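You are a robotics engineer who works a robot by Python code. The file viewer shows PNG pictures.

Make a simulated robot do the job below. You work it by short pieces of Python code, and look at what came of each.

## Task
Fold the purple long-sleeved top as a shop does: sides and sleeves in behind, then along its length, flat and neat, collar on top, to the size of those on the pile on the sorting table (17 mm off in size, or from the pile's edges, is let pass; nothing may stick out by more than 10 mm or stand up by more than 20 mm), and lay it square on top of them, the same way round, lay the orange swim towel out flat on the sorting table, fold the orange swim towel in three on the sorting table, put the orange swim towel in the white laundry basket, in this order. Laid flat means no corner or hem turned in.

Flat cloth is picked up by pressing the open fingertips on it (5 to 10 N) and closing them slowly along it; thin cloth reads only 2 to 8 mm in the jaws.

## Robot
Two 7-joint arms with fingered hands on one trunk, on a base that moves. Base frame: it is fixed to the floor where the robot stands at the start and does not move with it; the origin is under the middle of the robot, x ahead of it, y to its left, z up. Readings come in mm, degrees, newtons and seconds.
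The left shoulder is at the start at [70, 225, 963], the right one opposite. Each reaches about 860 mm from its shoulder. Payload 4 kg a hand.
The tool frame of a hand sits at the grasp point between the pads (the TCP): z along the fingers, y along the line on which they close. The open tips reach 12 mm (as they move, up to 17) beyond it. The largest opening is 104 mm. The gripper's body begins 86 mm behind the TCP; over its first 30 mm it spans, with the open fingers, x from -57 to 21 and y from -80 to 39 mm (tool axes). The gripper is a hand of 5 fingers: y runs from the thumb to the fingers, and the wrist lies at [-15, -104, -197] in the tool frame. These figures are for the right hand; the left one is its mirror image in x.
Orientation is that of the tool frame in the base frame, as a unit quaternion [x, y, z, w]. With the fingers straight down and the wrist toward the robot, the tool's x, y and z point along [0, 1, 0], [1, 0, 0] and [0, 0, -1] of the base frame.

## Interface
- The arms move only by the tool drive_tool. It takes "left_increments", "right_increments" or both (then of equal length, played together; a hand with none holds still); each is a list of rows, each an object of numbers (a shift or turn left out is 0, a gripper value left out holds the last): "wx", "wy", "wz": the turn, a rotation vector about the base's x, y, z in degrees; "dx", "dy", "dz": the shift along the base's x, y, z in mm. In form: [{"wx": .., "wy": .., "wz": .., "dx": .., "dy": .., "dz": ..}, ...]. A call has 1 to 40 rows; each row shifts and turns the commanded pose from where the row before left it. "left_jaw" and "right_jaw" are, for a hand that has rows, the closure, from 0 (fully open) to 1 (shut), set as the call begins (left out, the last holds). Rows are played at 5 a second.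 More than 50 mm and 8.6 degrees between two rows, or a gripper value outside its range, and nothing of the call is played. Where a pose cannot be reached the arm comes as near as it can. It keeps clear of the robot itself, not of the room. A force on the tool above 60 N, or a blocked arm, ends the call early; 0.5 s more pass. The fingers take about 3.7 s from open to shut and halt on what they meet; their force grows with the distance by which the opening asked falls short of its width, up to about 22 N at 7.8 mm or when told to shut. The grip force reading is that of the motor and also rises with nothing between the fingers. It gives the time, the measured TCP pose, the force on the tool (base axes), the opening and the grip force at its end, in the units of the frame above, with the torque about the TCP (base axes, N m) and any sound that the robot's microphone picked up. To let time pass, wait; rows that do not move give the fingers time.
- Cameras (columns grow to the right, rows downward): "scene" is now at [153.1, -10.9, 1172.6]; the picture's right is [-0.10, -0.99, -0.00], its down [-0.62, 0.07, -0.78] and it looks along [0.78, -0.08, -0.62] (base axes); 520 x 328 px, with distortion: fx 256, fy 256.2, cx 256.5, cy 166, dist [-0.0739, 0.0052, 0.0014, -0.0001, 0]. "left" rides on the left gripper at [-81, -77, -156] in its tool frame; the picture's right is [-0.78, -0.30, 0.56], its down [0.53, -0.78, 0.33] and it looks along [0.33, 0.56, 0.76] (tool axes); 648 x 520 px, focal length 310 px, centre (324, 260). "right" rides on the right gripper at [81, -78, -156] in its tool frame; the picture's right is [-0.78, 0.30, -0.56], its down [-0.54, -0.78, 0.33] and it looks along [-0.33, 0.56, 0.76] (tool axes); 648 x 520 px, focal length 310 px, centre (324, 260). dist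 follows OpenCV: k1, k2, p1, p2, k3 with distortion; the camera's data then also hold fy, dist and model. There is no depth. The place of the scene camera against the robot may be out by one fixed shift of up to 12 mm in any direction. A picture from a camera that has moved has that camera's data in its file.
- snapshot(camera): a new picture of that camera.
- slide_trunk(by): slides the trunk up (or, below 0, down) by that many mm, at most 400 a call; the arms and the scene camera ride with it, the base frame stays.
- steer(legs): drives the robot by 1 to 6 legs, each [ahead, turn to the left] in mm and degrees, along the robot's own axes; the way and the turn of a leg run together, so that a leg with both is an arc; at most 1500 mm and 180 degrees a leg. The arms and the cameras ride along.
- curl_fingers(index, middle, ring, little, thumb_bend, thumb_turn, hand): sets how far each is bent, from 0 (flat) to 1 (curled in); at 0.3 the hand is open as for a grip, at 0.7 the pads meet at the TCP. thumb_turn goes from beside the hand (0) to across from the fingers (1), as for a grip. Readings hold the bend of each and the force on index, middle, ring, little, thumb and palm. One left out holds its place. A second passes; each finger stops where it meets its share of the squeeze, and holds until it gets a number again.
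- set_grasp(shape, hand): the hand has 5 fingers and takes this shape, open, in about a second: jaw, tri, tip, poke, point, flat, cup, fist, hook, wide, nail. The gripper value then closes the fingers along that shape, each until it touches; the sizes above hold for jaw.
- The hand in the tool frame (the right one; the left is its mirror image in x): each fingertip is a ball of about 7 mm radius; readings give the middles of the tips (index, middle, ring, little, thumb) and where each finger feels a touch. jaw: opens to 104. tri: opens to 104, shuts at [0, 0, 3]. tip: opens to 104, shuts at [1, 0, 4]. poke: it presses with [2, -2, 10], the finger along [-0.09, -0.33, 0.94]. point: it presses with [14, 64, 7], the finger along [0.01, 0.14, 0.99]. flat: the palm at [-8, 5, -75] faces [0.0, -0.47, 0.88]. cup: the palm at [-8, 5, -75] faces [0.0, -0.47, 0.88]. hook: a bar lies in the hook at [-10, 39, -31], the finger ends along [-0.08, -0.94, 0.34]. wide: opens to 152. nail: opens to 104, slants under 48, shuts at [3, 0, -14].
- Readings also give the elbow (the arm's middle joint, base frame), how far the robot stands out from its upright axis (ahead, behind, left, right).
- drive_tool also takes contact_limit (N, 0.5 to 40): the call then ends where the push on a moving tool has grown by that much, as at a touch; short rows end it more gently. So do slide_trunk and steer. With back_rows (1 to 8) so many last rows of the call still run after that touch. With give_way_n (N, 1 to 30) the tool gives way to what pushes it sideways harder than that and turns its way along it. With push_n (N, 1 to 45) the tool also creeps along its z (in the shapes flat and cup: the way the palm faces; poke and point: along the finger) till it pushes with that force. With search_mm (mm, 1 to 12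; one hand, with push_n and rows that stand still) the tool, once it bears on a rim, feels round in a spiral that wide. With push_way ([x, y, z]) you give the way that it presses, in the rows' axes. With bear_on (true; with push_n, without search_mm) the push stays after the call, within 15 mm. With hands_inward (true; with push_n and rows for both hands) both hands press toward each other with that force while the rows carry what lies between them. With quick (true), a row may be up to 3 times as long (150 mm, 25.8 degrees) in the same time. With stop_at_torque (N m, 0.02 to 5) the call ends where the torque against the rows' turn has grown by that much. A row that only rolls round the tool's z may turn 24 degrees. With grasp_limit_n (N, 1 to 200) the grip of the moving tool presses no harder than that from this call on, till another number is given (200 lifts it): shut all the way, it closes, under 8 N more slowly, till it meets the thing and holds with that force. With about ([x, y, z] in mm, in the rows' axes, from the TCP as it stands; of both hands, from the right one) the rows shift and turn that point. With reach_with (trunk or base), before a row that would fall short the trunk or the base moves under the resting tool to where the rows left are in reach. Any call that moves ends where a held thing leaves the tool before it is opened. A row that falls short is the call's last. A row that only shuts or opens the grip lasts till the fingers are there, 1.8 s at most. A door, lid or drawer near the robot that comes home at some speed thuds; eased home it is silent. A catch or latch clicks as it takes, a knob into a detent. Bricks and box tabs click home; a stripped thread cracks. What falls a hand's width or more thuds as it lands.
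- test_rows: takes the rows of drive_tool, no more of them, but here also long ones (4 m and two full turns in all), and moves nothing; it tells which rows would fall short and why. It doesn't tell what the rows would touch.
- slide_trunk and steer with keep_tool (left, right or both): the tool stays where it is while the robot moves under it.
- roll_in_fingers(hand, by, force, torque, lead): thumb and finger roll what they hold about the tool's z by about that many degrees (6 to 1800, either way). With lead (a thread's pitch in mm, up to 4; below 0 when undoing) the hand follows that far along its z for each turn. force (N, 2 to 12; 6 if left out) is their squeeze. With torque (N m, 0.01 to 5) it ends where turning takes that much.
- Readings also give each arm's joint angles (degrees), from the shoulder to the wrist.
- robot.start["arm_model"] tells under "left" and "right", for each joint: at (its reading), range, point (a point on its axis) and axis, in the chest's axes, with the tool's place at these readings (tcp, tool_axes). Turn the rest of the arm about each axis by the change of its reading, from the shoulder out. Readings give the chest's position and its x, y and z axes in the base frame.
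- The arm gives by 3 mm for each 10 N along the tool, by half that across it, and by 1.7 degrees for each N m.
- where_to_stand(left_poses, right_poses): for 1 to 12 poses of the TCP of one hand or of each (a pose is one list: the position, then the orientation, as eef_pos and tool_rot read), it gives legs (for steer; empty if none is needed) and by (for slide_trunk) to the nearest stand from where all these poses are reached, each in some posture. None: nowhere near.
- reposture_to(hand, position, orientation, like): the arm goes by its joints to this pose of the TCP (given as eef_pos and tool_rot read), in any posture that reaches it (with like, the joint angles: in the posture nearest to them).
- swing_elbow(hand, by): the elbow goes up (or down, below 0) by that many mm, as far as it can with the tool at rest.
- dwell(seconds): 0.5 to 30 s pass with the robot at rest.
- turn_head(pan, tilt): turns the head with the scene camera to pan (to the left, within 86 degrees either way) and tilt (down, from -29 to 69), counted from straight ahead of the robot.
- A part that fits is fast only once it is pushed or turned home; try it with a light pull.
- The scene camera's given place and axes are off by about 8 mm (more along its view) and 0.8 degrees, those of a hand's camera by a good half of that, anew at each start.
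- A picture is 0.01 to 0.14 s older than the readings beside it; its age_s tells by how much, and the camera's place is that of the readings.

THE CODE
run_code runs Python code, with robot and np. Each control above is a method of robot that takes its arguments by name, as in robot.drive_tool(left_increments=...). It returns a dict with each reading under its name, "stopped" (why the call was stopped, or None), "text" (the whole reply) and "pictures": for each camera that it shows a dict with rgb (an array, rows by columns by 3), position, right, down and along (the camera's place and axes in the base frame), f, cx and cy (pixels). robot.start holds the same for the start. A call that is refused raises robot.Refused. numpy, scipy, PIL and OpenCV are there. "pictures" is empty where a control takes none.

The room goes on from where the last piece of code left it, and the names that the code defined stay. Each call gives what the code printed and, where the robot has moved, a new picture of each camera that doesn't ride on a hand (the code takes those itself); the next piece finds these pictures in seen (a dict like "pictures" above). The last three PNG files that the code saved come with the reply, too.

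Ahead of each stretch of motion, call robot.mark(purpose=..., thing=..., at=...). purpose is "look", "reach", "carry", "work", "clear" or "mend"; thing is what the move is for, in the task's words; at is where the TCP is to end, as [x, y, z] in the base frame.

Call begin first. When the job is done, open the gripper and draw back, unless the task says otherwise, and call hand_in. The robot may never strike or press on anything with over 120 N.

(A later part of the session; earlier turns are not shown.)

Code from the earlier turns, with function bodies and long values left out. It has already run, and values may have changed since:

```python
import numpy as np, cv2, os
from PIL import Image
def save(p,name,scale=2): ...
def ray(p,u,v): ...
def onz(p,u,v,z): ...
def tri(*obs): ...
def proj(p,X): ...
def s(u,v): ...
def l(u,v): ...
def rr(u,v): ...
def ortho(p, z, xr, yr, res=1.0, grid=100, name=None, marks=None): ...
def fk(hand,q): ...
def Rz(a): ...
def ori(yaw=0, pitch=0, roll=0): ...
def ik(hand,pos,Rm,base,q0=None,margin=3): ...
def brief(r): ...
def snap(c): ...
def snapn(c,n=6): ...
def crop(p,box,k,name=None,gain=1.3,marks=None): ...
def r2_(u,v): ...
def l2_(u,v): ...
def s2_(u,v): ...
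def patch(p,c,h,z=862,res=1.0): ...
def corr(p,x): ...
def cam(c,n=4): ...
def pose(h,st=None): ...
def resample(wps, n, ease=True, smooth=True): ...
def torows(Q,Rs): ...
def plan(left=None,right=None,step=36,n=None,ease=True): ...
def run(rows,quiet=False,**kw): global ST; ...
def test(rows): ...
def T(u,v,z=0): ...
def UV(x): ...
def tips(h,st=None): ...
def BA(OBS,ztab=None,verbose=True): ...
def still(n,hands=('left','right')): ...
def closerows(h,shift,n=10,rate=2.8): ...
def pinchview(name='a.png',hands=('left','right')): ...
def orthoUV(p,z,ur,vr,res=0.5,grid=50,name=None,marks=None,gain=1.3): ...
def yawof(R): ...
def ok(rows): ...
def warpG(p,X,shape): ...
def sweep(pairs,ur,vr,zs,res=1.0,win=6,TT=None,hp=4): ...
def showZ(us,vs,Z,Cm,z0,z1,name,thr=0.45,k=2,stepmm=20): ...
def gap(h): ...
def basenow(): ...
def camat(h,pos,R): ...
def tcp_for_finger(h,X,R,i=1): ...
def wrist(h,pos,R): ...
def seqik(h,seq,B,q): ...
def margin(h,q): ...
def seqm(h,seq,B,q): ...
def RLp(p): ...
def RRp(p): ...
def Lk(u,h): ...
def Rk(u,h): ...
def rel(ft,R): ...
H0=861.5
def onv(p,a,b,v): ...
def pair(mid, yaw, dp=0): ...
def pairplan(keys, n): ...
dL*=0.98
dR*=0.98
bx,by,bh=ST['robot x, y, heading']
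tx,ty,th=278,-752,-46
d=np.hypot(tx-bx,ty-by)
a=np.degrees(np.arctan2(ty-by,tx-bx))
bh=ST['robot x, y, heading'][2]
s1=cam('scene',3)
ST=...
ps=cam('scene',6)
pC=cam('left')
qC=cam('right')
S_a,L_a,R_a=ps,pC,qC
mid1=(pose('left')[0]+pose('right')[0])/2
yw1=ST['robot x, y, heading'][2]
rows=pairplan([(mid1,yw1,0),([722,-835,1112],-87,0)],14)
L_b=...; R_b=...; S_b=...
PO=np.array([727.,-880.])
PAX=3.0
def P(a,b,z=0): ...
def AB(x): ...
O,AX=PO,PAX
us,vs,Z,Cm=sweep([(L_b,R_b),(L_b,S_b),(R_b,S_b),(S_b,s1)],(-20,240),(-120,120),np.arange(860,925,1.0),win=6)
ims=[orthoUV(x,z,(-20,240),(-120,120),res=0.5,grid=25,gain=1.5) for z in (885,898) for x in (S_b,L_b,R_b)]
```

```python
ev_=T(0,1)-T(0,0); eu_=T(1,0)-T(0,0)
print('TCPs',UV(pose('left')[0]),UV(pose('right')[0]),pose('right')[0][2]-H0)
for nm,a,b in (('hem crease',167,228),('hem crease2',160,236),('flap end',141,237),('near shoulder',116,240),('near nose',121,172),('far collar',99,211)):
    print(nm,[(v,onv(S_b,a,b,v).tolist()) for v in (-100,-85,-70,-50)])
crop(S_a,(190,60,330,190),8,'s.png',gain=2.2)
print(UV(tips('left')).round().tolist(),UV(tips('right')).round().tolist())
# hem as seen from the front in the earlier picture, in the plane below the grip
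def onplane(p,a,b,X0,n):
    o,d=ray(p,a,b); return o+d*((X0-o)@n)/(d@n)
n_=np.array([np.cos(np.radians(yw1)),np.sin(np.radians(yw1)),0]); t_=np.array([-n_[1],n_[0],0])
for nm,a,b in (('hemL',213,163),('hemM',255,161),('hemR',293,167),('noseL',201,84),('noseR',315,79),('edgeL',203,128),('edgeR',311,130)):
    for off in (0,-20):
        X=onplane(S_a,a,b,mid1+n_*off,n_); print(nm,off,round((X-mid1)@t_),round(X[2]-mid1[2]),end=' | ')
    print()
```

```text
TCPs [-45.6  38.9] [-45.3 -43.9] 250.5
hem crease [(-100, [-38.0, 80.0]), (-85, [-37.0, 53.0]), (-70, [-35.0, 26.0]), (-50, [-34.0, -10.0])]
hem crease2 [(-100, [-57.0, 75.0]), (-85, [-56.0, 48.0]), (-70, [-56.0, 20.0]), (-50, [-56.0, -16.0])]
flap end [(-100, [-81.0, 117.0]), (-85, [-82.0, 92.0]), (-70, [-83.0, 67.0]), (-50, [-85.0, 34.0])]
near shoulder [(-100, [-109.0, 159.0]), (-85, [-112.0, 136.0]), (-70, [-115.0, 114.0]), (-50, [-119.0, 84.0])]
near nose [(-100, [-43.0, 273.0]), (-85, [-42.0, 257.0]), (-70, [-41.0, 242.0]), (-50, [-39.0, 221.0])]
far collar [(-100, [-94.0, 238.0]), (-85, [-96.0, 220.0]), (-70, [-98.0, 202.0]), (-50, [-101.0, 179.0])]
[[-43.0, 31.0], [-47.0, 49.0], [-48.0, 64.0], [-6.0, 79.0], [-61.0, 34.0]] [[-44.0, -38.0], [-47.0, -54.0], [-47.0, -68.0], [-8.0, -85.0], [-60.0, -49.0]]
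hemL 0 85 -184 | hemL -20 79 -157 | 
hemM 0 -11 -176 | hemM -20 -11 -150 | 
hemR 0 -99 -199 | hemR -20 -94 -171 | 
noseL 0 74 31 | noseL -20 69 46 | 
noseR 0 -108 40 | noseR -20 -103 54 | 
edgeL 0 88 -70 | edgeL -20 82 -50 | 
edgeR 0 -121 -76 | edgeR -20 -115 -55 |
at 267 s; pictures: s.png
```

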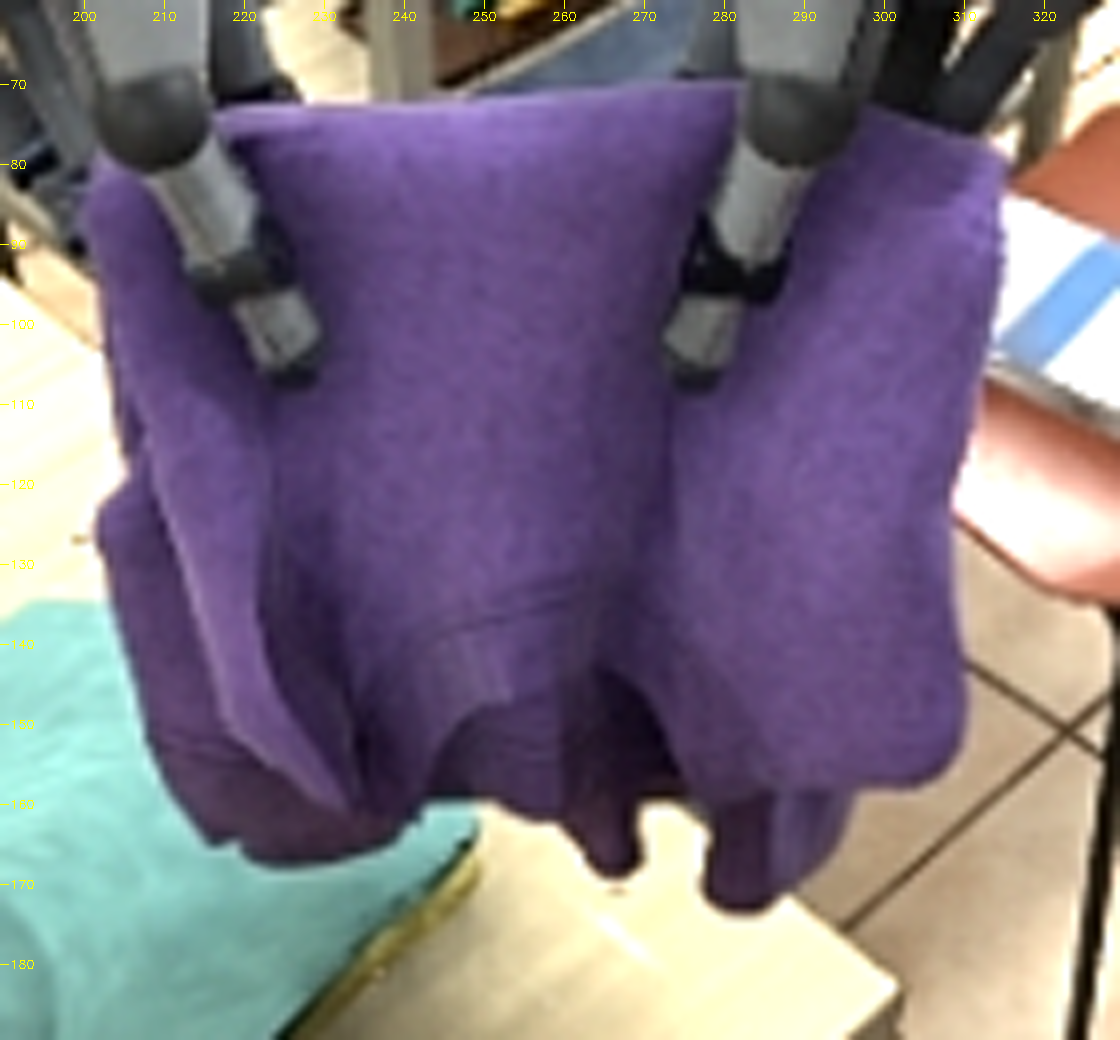

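```python
robot.mark(purpose='carry',thing='purple long-sleeved top',at=T(165,10,H0+80).tolist())
dL*=1.01; dR*=1.01
mid2=(pose('left')[0]+pose('right')[0])/2
rows=pairplan([(mid2,-87,0),(T(-18,10,H0+190),-87,0),(T(30,10,H0+184),-87,-3),(T(80,10,H0+162),-87,-8)],16)
if ok(rows):
    run(rows); print(gap('left'),gap('right'))
    ps=cam('scene',4); pC=cam('left'); qC=cam('right')
    crop(ps,(110,90,290,250),6,'s.png',gain=2.0)
    Image.fromarray(np.hstack([crop(x,(228,170,648,520) if i==0 else (50,170,470,520),2,gain=1.6) for i,x in enumerate((pC,qC))])).save('a.png')
```

```text
t 270.2 stop None base [274.1, -749.7, -45.3] chest [273.8, -748.0, 1204.6]
  left [ 783.9 -957.1 1023.4] [0.947, 0.042, -0.193, -0.255] F [-1.6  0.2 -2.2] w 0.0 gf 22.2 ff [0.0, 0.1, 0.1, 0.0, 0.0, 0.0] q [86, 46, -80, 83, 106, -91, 5]
  right [ 698.7 -962.3 1023.4] [0.947, 0.005, 0.182, -0.265] F [4.  0.8 1.2] w 0.0 gf 21.4 ff [0.1, 0.0, 0.0, 0.0, 0.0, 0.0] q [96, 5, -92, 100, 76, -81, 148]
20.3 16.4
at 271 s; pictures: scene, s.png, a.png
```

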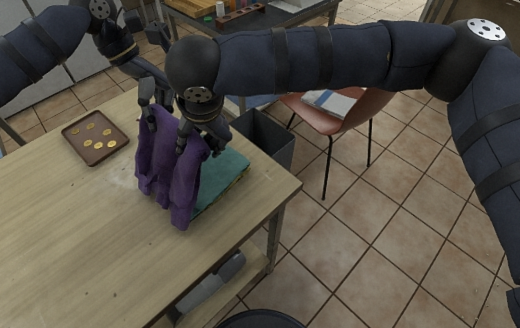

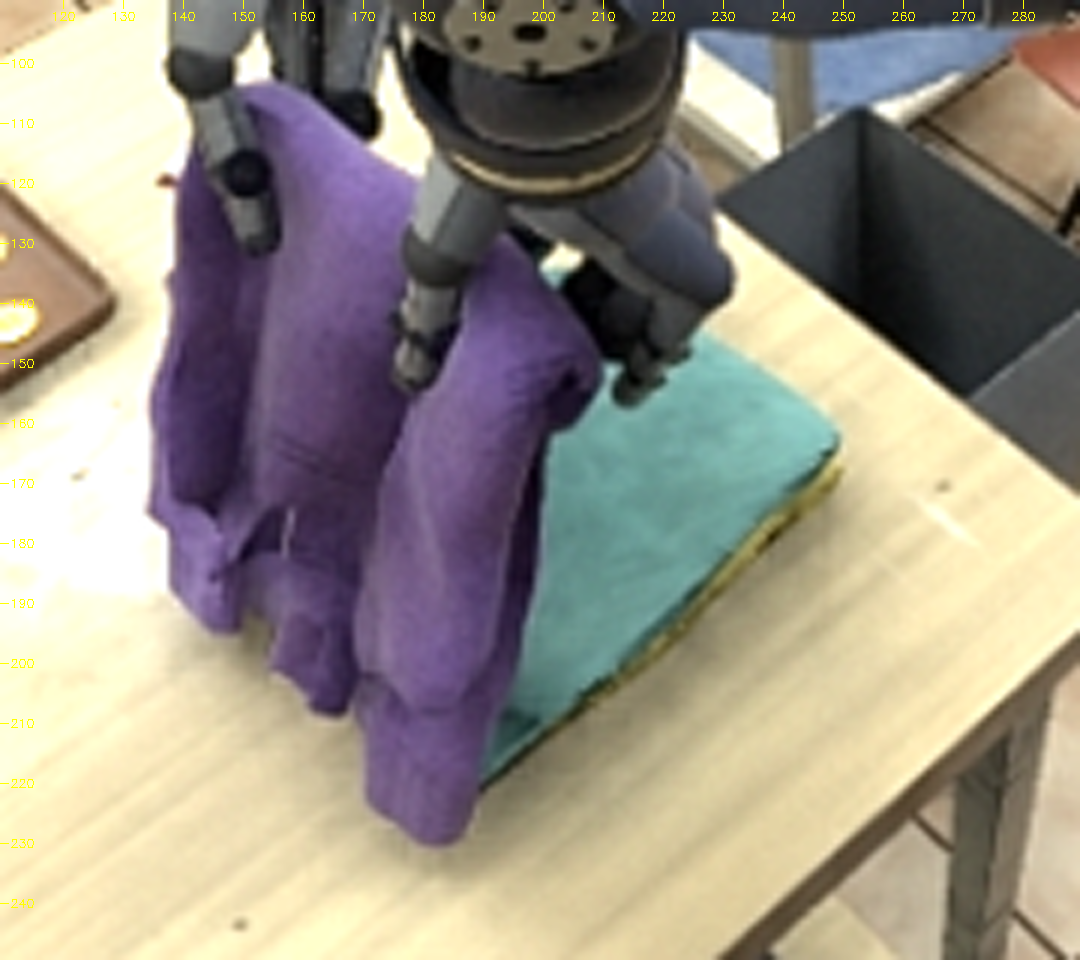

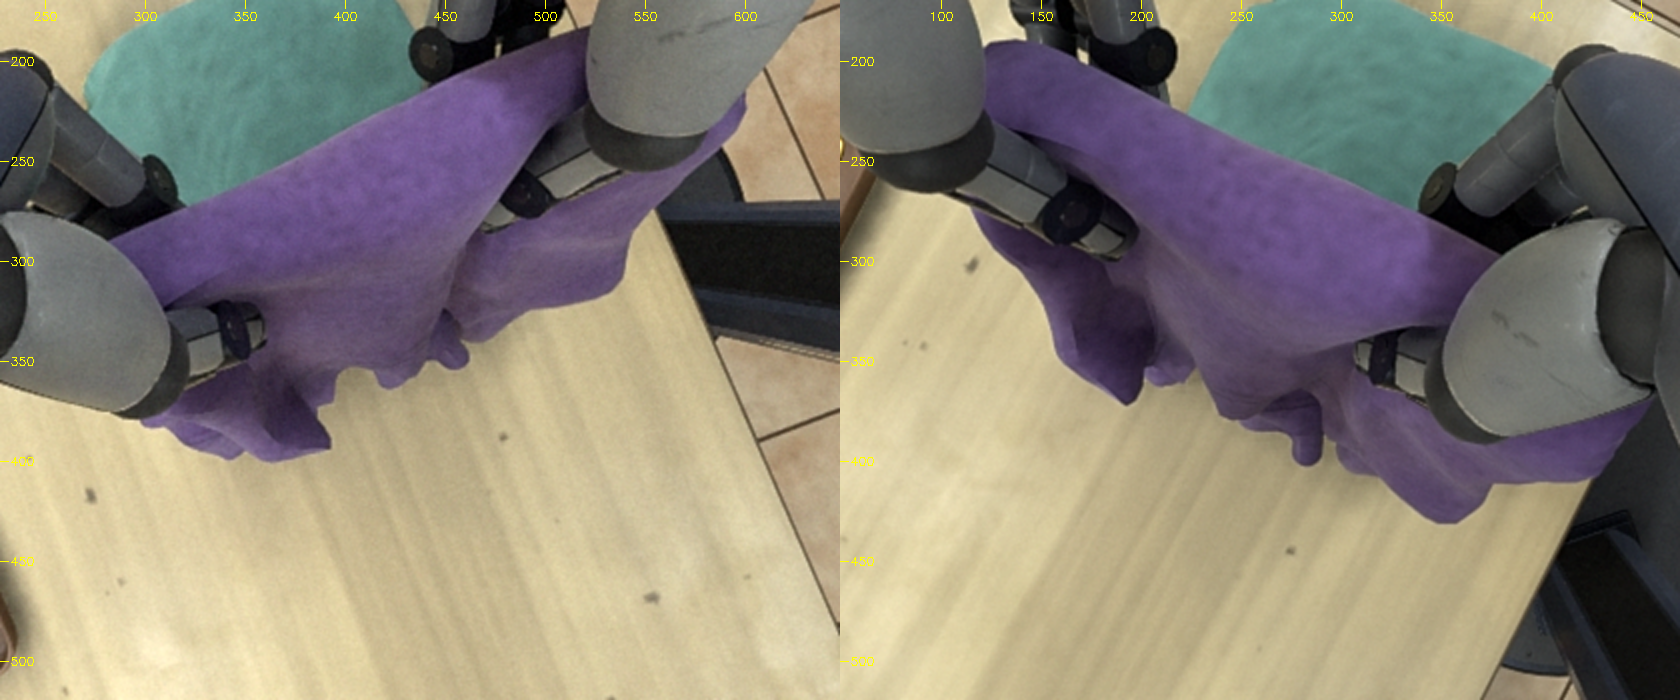

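```python
mid3=(pose('left')[0]+pose('right')[0])/2
rows=pairplan([(mid3,-87,-8),(T(115,10,H0+135),-87,-12),(T(143,10,H0+104),-87,-16)],9)
if ok(rows):
    run(rows); print(gap('left'),gap('right'))
    ps=cam('scene',4); pC=cam('left'); qC=cam('right')
    crop(ps,(120,100,280,250),7,'s.png',gain=2.0)
    Image.fromarray(np.hstack([crop(x,(228,170,648,520) if i==0 else (50,170,470,520),2,gain=1.6) for i,x in enumerate((pC,qC))])).save('a.png')
    Image.fromarray(np.hstack([orthoUV(x,893,(-50,200),(-130,130),res=0.5,grid=25,gain=1.7) for x in (pC,qC,ps)])).save('b.png')
```

```text
t 273.6 stop None base [274.1, -749.7, -45.3] chest [273.8, -747.6, 1205.7]
  left [  786.1 -1019.7   965.6] [0.925, 0.057, -0.194, -0.321] F [0.1 0.  0.1] w 0.0 gf 22.1 ff [0.0, 0.0, 0.0, 0.0, 0.0, 0.1] q [83, 29, -84, 61, 102, -93, 1]
  right [  702.2 -1025.    964.9] [0.927, -0.008, 0.175, -0.332] F [2.6 1.8 2.9] w 0.0 gf 21.9 ff [0.0, 0.1, 0.0, 0.1, 0.0, 0.0] q [87, 14, -94, 95, 76, -70, 136]
20.3 16.4
at 274 s; pictures: scene, s.png, a.png, b.png
```

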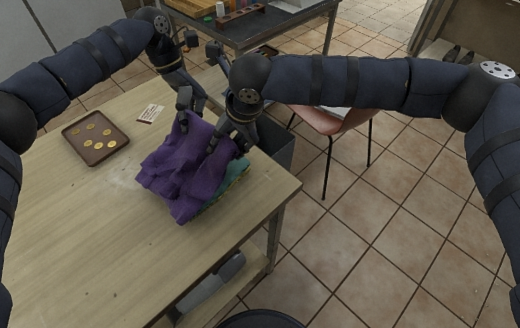

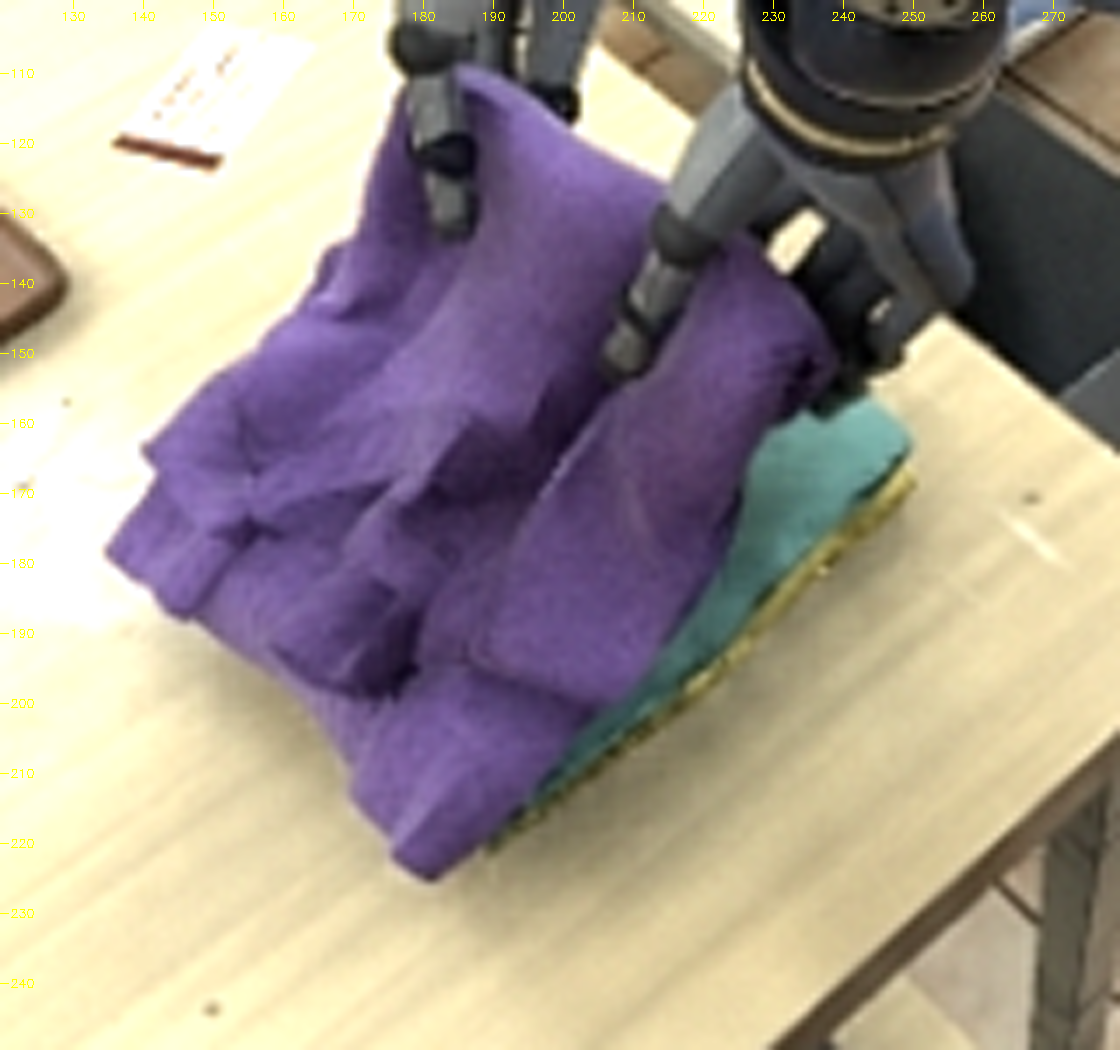

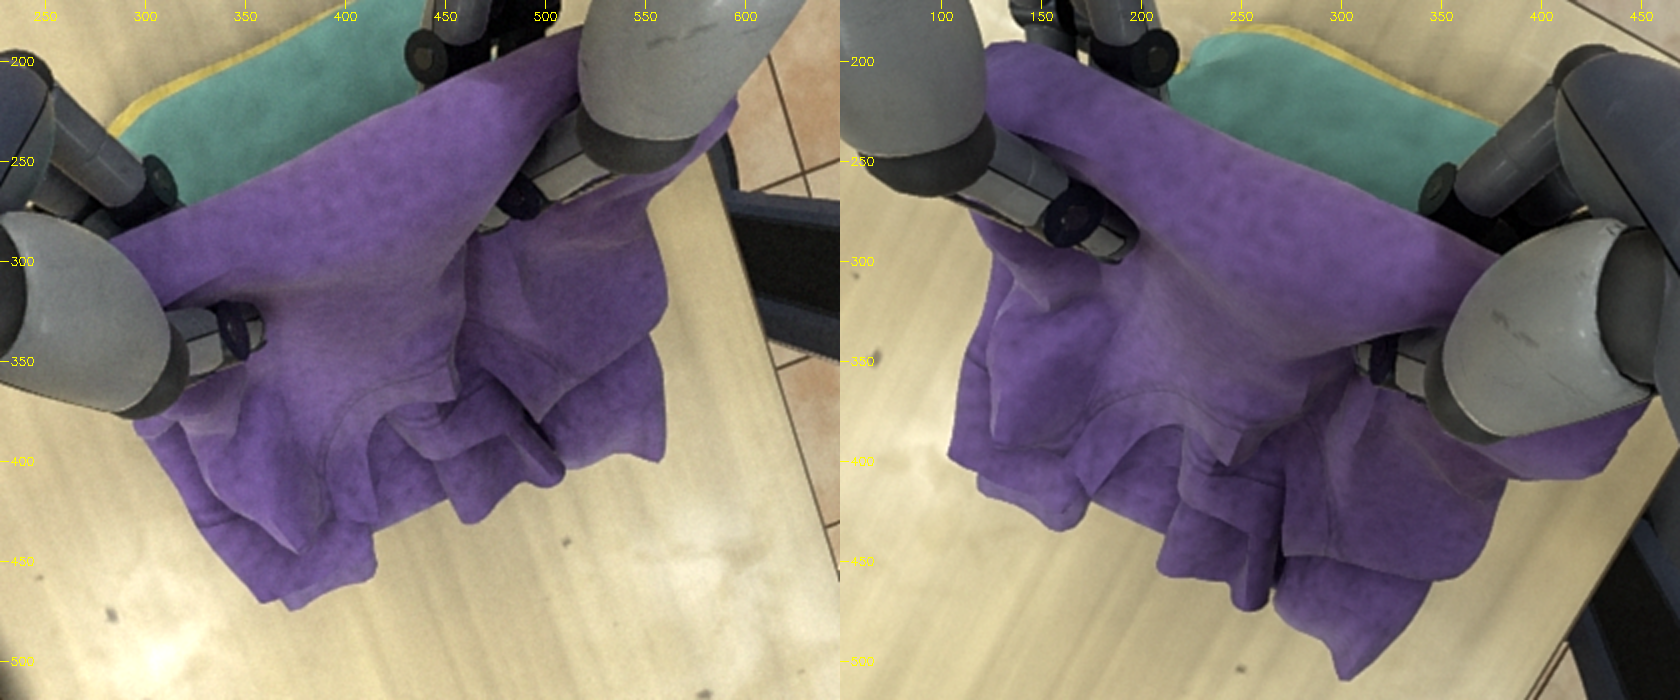

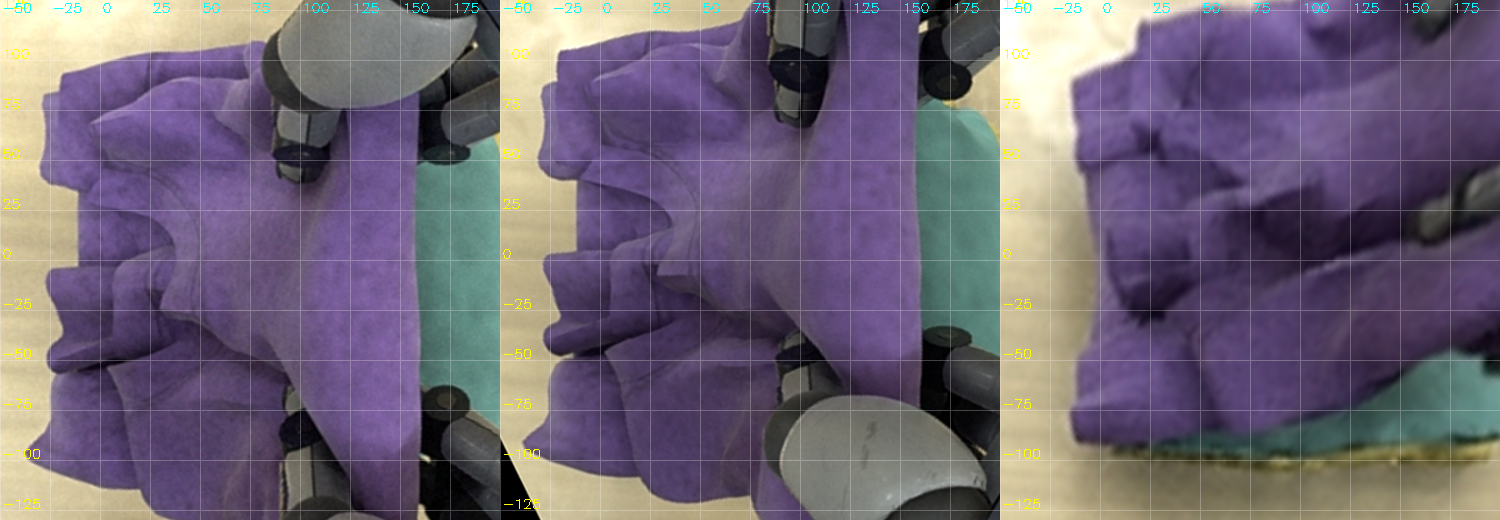

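```python
mid4=(pose('left')[0]+pose('right')[0])/2
rows=pairplan([(mid4,-87,-16),(T(158,10,H0+90),-87,-18),(T(168,10,H0+76),-87,-20)],6)
if ok(rows):
    run(rows); print(gap('left'),gap('right'))
    ps=cam('scene',4); pC=cam('left'); qC=cam('right')
    crop(ps,(120,100,280,250),7,'s.png',gain=2.0)
    Image.fromarray(np.hstack([crop(x,(228,170,648,520) if i==0 else (50,170,470,520),2,gain=1.6) for i,x in enumerate((pC,qC))])).save('a.png')
    Image.fromarray(np.hstack([orthoUV(x,893,(-50,230),(-130,130),res=0.55,grid=25,gain=1.7) for x in (pC,qC,ps)])).save('b.png')
    for h in ('left','right'): print(UV(tips(h)).round().tolist(),(tips(h)[:,2]-H0).round().tolist())
```

```text
t 277.0 stop None base [274.1, -749.7, -45.3] chest [272.7, -746.8, 1205.7]
  left [  788.3 -1044.3   937.9] [0.914, 0.062, -0.194, -0.35] F [-1.6 -0.4  0.2] w 0.0 gf 22.5 ff [0.0, 0.0, 0.1, 0.0, 0.0, 0.1] q [82, 19, -85, 46, 100, -94, -4]
  right [  703.3 -1049.6   942.3] [0.916, -0.019, 0.175, -0.36] F [ 4.4  1.2 11.9] w 0.0 gf 22.7 ff [0.0, 0.0, 0.0, 10.1, 0.0, 0.0] q [84, 16, -93, 91, 78, -67, 130]
20.6 16.4
[[169.0, 44.0], [164.0, 63.0], [162.0, 78.0], [197.0, 93.0], [154.0, 47.0]] [72.0, 69.0, 68.0, 44.0, 86.0]
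[[169.0, -26.0], [164.0, -43.0], [162.0, -58.0], [193.0, -72.0], [155.0, -37.0]] [78.0, 72.0, 73.0, 52.0, 86.0]
at 277 s; pictures: scene, s.png, a.png, b.png
```

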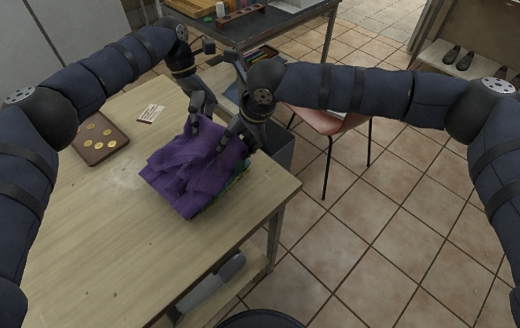

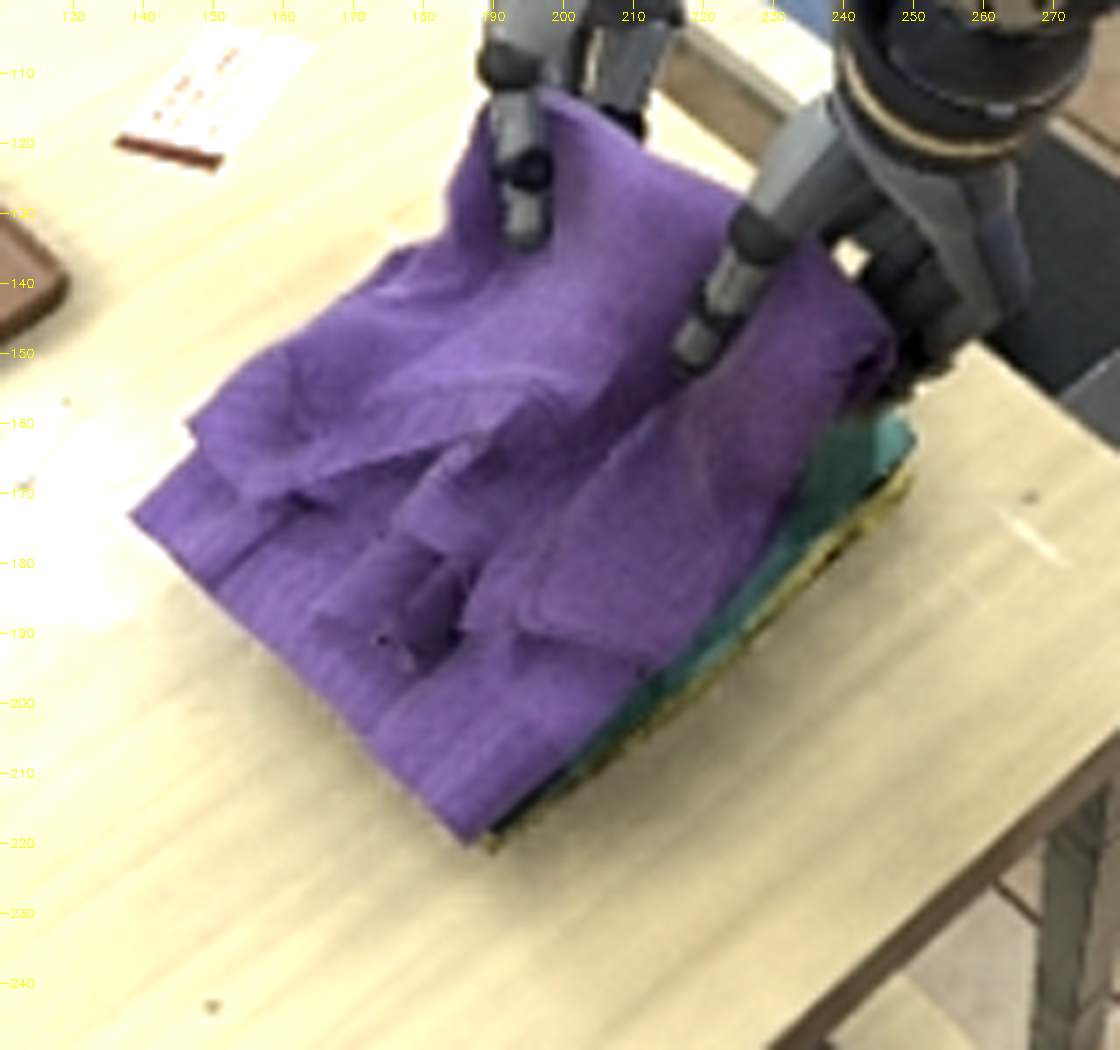

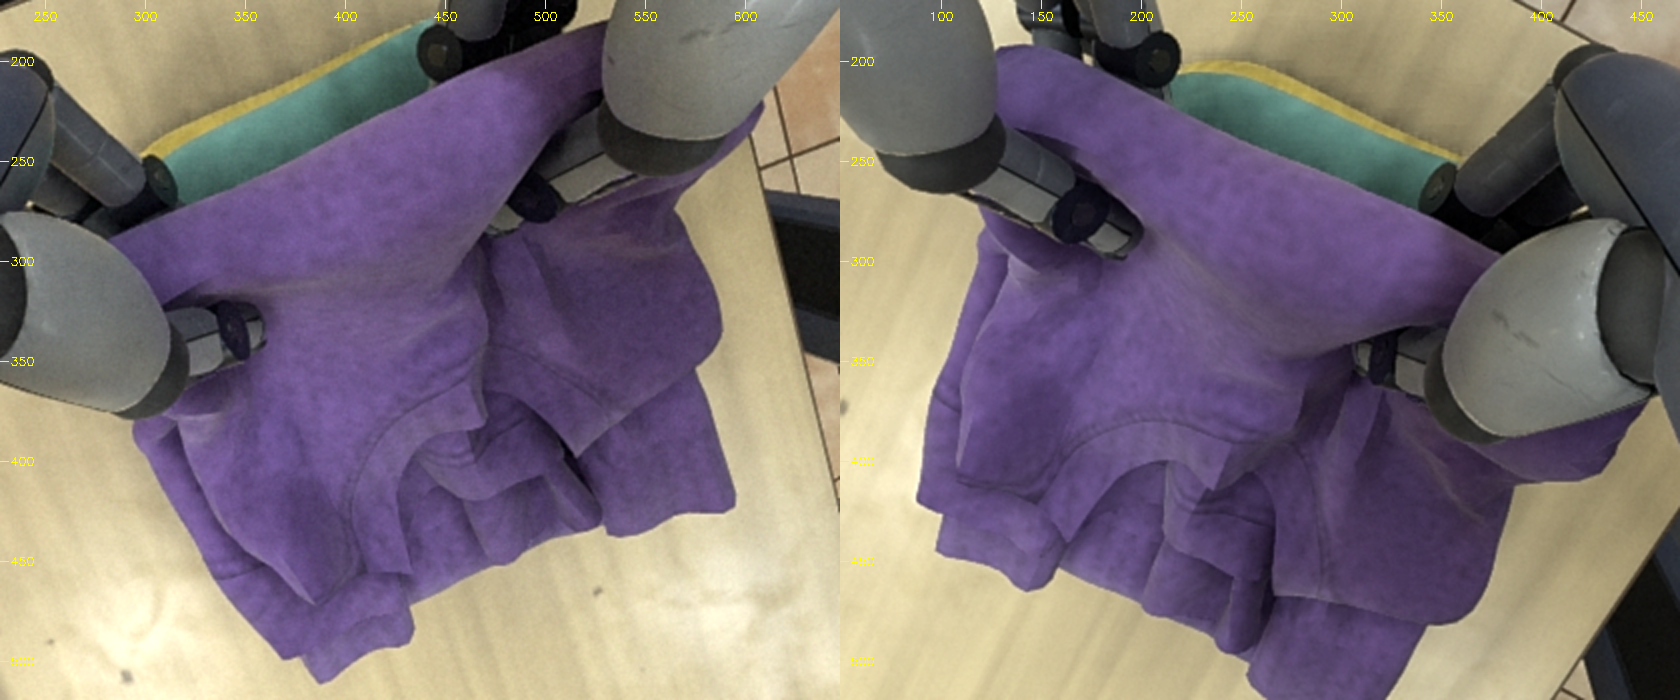

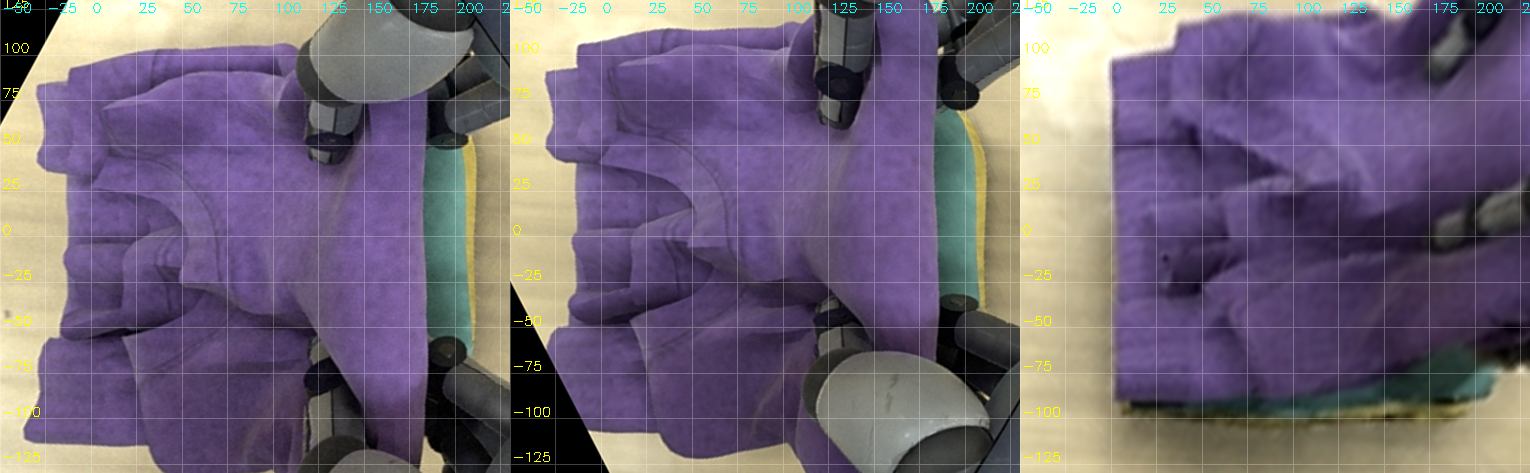

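```python
mid5=T(168,10,H0+78)
rows=pairplan([(mid5,-87,-20),(T(169,10,H0+84),-87,-19),(T(174,9,H0+83),-87,-19)],4)
if ok(rows):
    run(rows,quiet=True); print(ST['right_ft_force'],ST['right_finger forces'],pose('right')[0][2]-H0,pose('left')[0][2]-H0)
    robot.mark(purpose='clear',thing='purple long-sleeved top',at=T(240,9,H0+130).tolist())
    run(still(6),left_jaw=0.62,right_jaw=0.62)
    m=(pose('left')[0]+pose('right')[0])/2
    rows=pairplan([(m,-87,-19),(T(205,9,H0+83),-87,-16),(T(235,9,H0+88),-87,-10)],9)
    if ok(rows): run(rows,contact_limit=10)
    ps=cam('scene',4); pC=cam('left'); qC=cam('right')
    crop(ps,(120,100,280,250),7,'s.png',gain=2.0)
    Image.fromarray(np.hstack([crop(x,(228,170,648,520) if i==0 else (50,170,470,520),2,gain=1.6) for i,x in enumerate((pC,qC))])).save('a.png')
```

```text
[3.9, 1.7, 7.8] [0.0, 0.1, 0.0, 6.3, 0.1, 0.1] 82.0 82.60000000000002
t 283.1 stop None base [274.1, -749.7, -45.3] chest [273.6, -747.5, 1205.7]
  left [  787.5 -1050.6   943.9] [0.917, 0.058, -0.194, -0.344] F [ 0.3 -1.3 -1. ] w 39.6 gf 0.1 ff [0.1, 0.1, 0.0, 0.0, 0.1, 0.0] q [82, 19, -84, 46, 100, -94, -4]
  right [  704.6 -1054.6   944.9] [0.917, -0.015, 0.175, -0.358] F [2.6 0.1 3.4] w 40.8 gf 0.1 ff [0.0, 0.0, 1.8, 0.1, 0.1, 0.1] q [84, 17, -93, 91, 78, -67, 129]
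t 286.1 stop None base [274.1, -749.7, -45.3] chest [273.6, -747.7, 1205.7]
  left [  789.9 -1111.8   949.5] [0.941, 0.045, -0.196, -0.272] F [-0.5 -1.9 -2.2] w 39.6 gf 0.0 ff [0.1, 0.1, 0.1, 0.0, 0.0, 0.1] q [83, 10, -81, 31, 100, -90, -12]
  right [  704.3 -1117.8   944.3] [0.941, 0.003, 0.183, -0.285] F [1.8 2.2 1.2] w 41.2 gf 0.1 ff [0.0, 0.0, 0.0, 0.0, 0.0, 0.0] q [86, 20, -94, 89, 73, -68, 124]
at 286 s; pictures: scene, s.png, a.png
```

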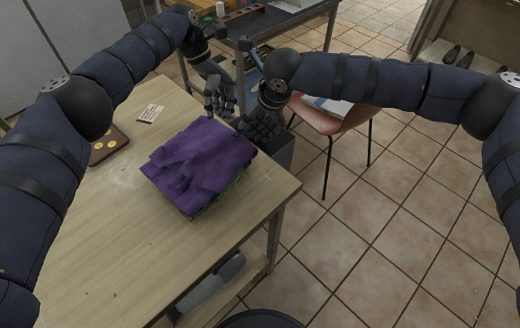

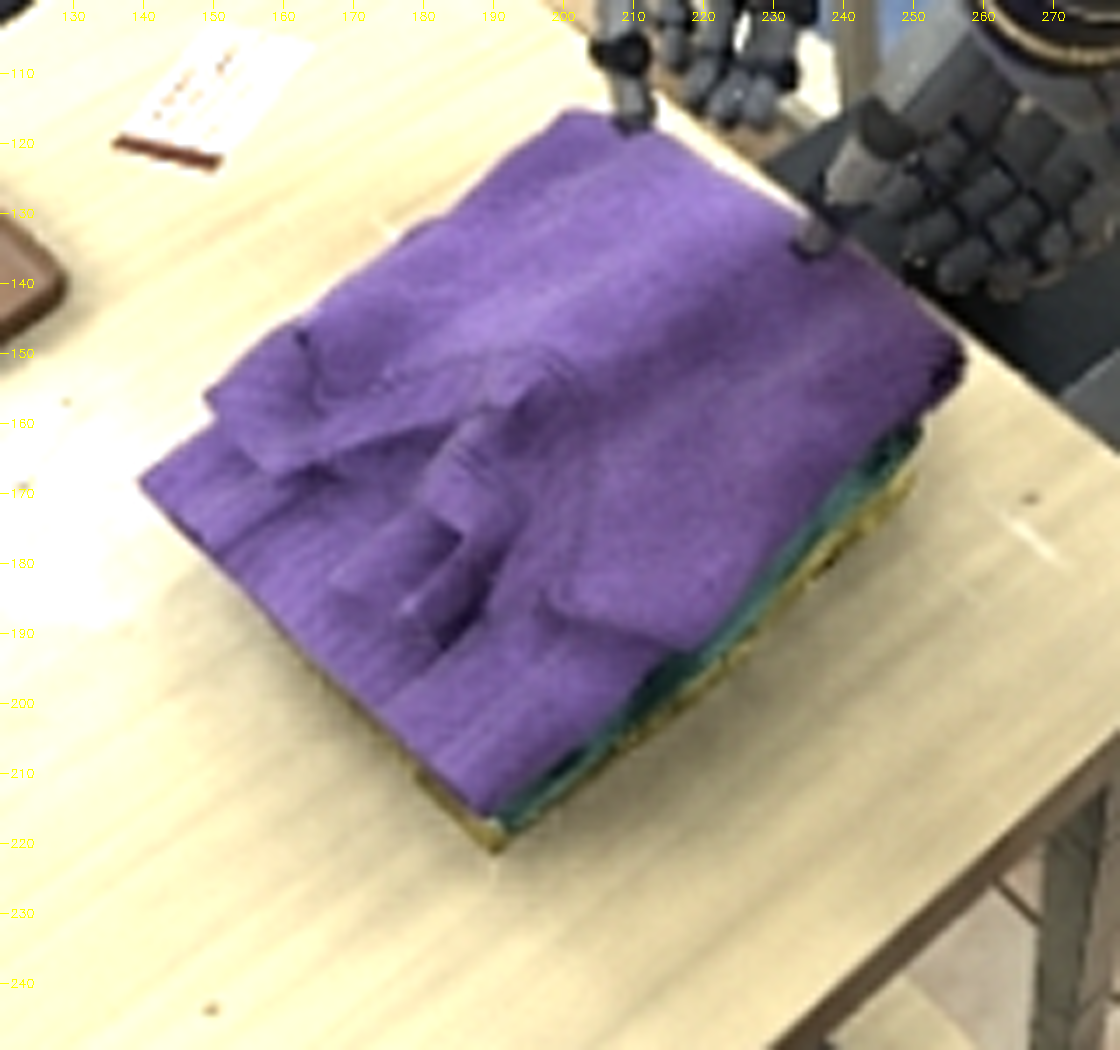

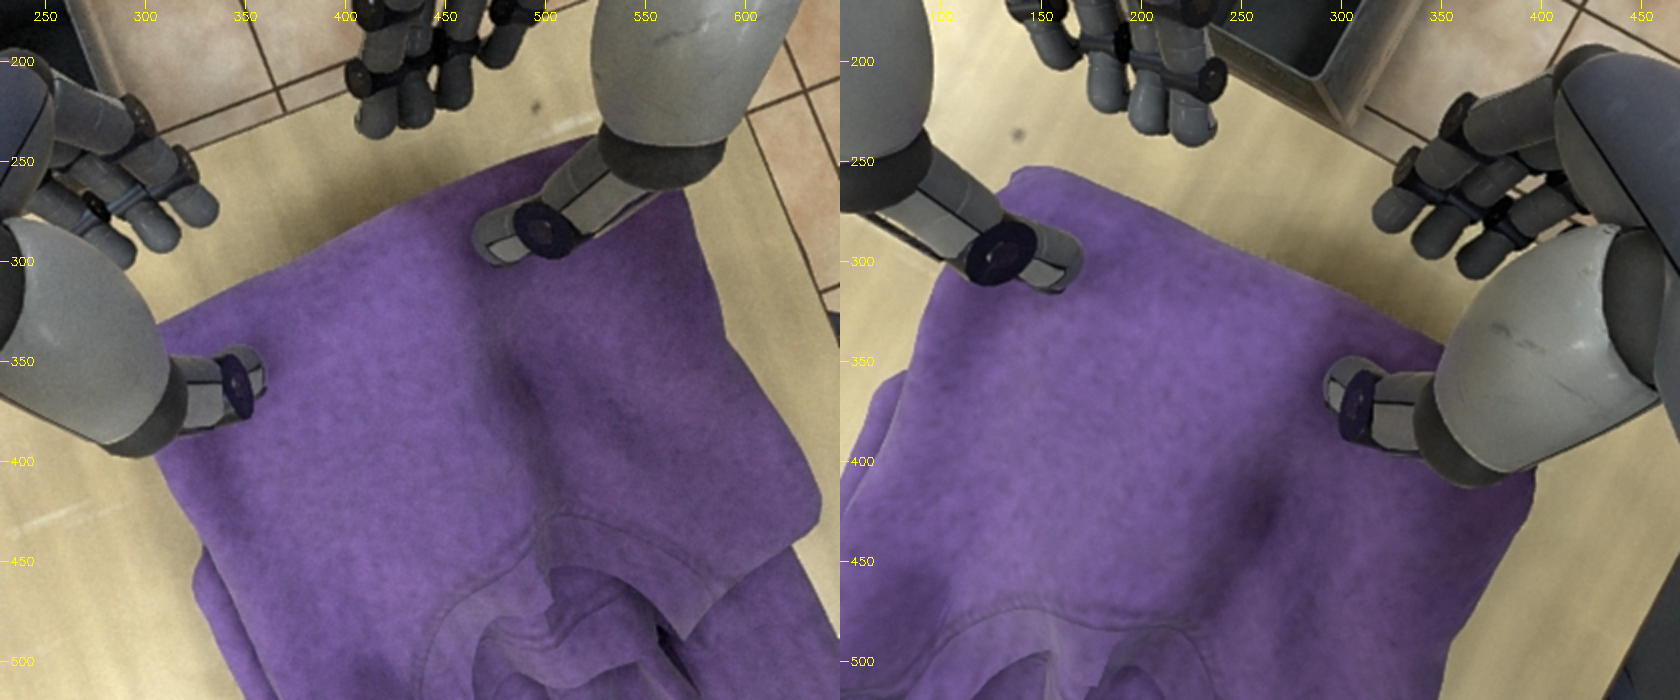

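```python
RLv=ori(-87,-30,-12); RRv=ori(-87,-25,12)
rows=plan(left=[(T(240,60,H0+125),ori(-89,-31,-19)),(T(190,115,H0+190),RLv)],right=[(T(240,-42,H0+125),ori(-85,-30,19)),(T(190,-105,H0+190),RRv)],n=8)
if ok(rows):
    run(rows,left_jaw=0.66,right_jaw=0.66)
    ps=cam('scene',6); pC=cam('left',6); qC=cam('right',6)
    Image.fromarray(np.hstack([np.clip(x['rgb']*1.3,0,255).astype(np.uint8) for x in (pC,qC)])).save('a.png')
    us,vs,Z,Cm=sweep([(pC,qC)],(-20,250),(-125,125),np.arange(862,975,1.0),win=4)
    showZ(us,vs,Z,Cm,861.5,971.5,'c.png',thr=0.35,k=4,stepmm=12)
    Image.fromarray(np.hstack([orthoUV(x,925,(-30,250),(-130,130),res=0.45,grid=25,gain=1.6) for x in (pC,qC)])).save('b.png')
    print([np.r_[UV(x['position']),x['position'][2]-H0].round() for x in (pC,qC,ps)])
```

```text
t 288.2 stop None base [274.1, -749.7, -45.3] chest [273.4, -747.5, 1205.8]
  left [  852.  -1062.7  1051.7] [0.96, 0.054, -0.107, -0.254] F [-0.5 -2.1 -0.7] w 36.4 gf 0.0 ff [0.0, 0.0, 0.1, 0.0, 0.0, 0.1] q [93, 22, -82, 46, 97, -94, -10]
  right [  632.1 -1074.6  1051.9] [0.972, 0.003, 0.1, -0.215] F [2.9 0.1 1.7] w 33.8 gf 0.0 ff [0.0, 0.0, 0.0, 0.0, 0.0, 0.0] q [101, 19, -91, 103, 84, -90, 132]
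[array([206.,  70., 381.]), array([187., -59., 373.]), array([ -61., -354.,  538.])]
at 288 s; pictures: scene, a.png, c.png, b.png
```

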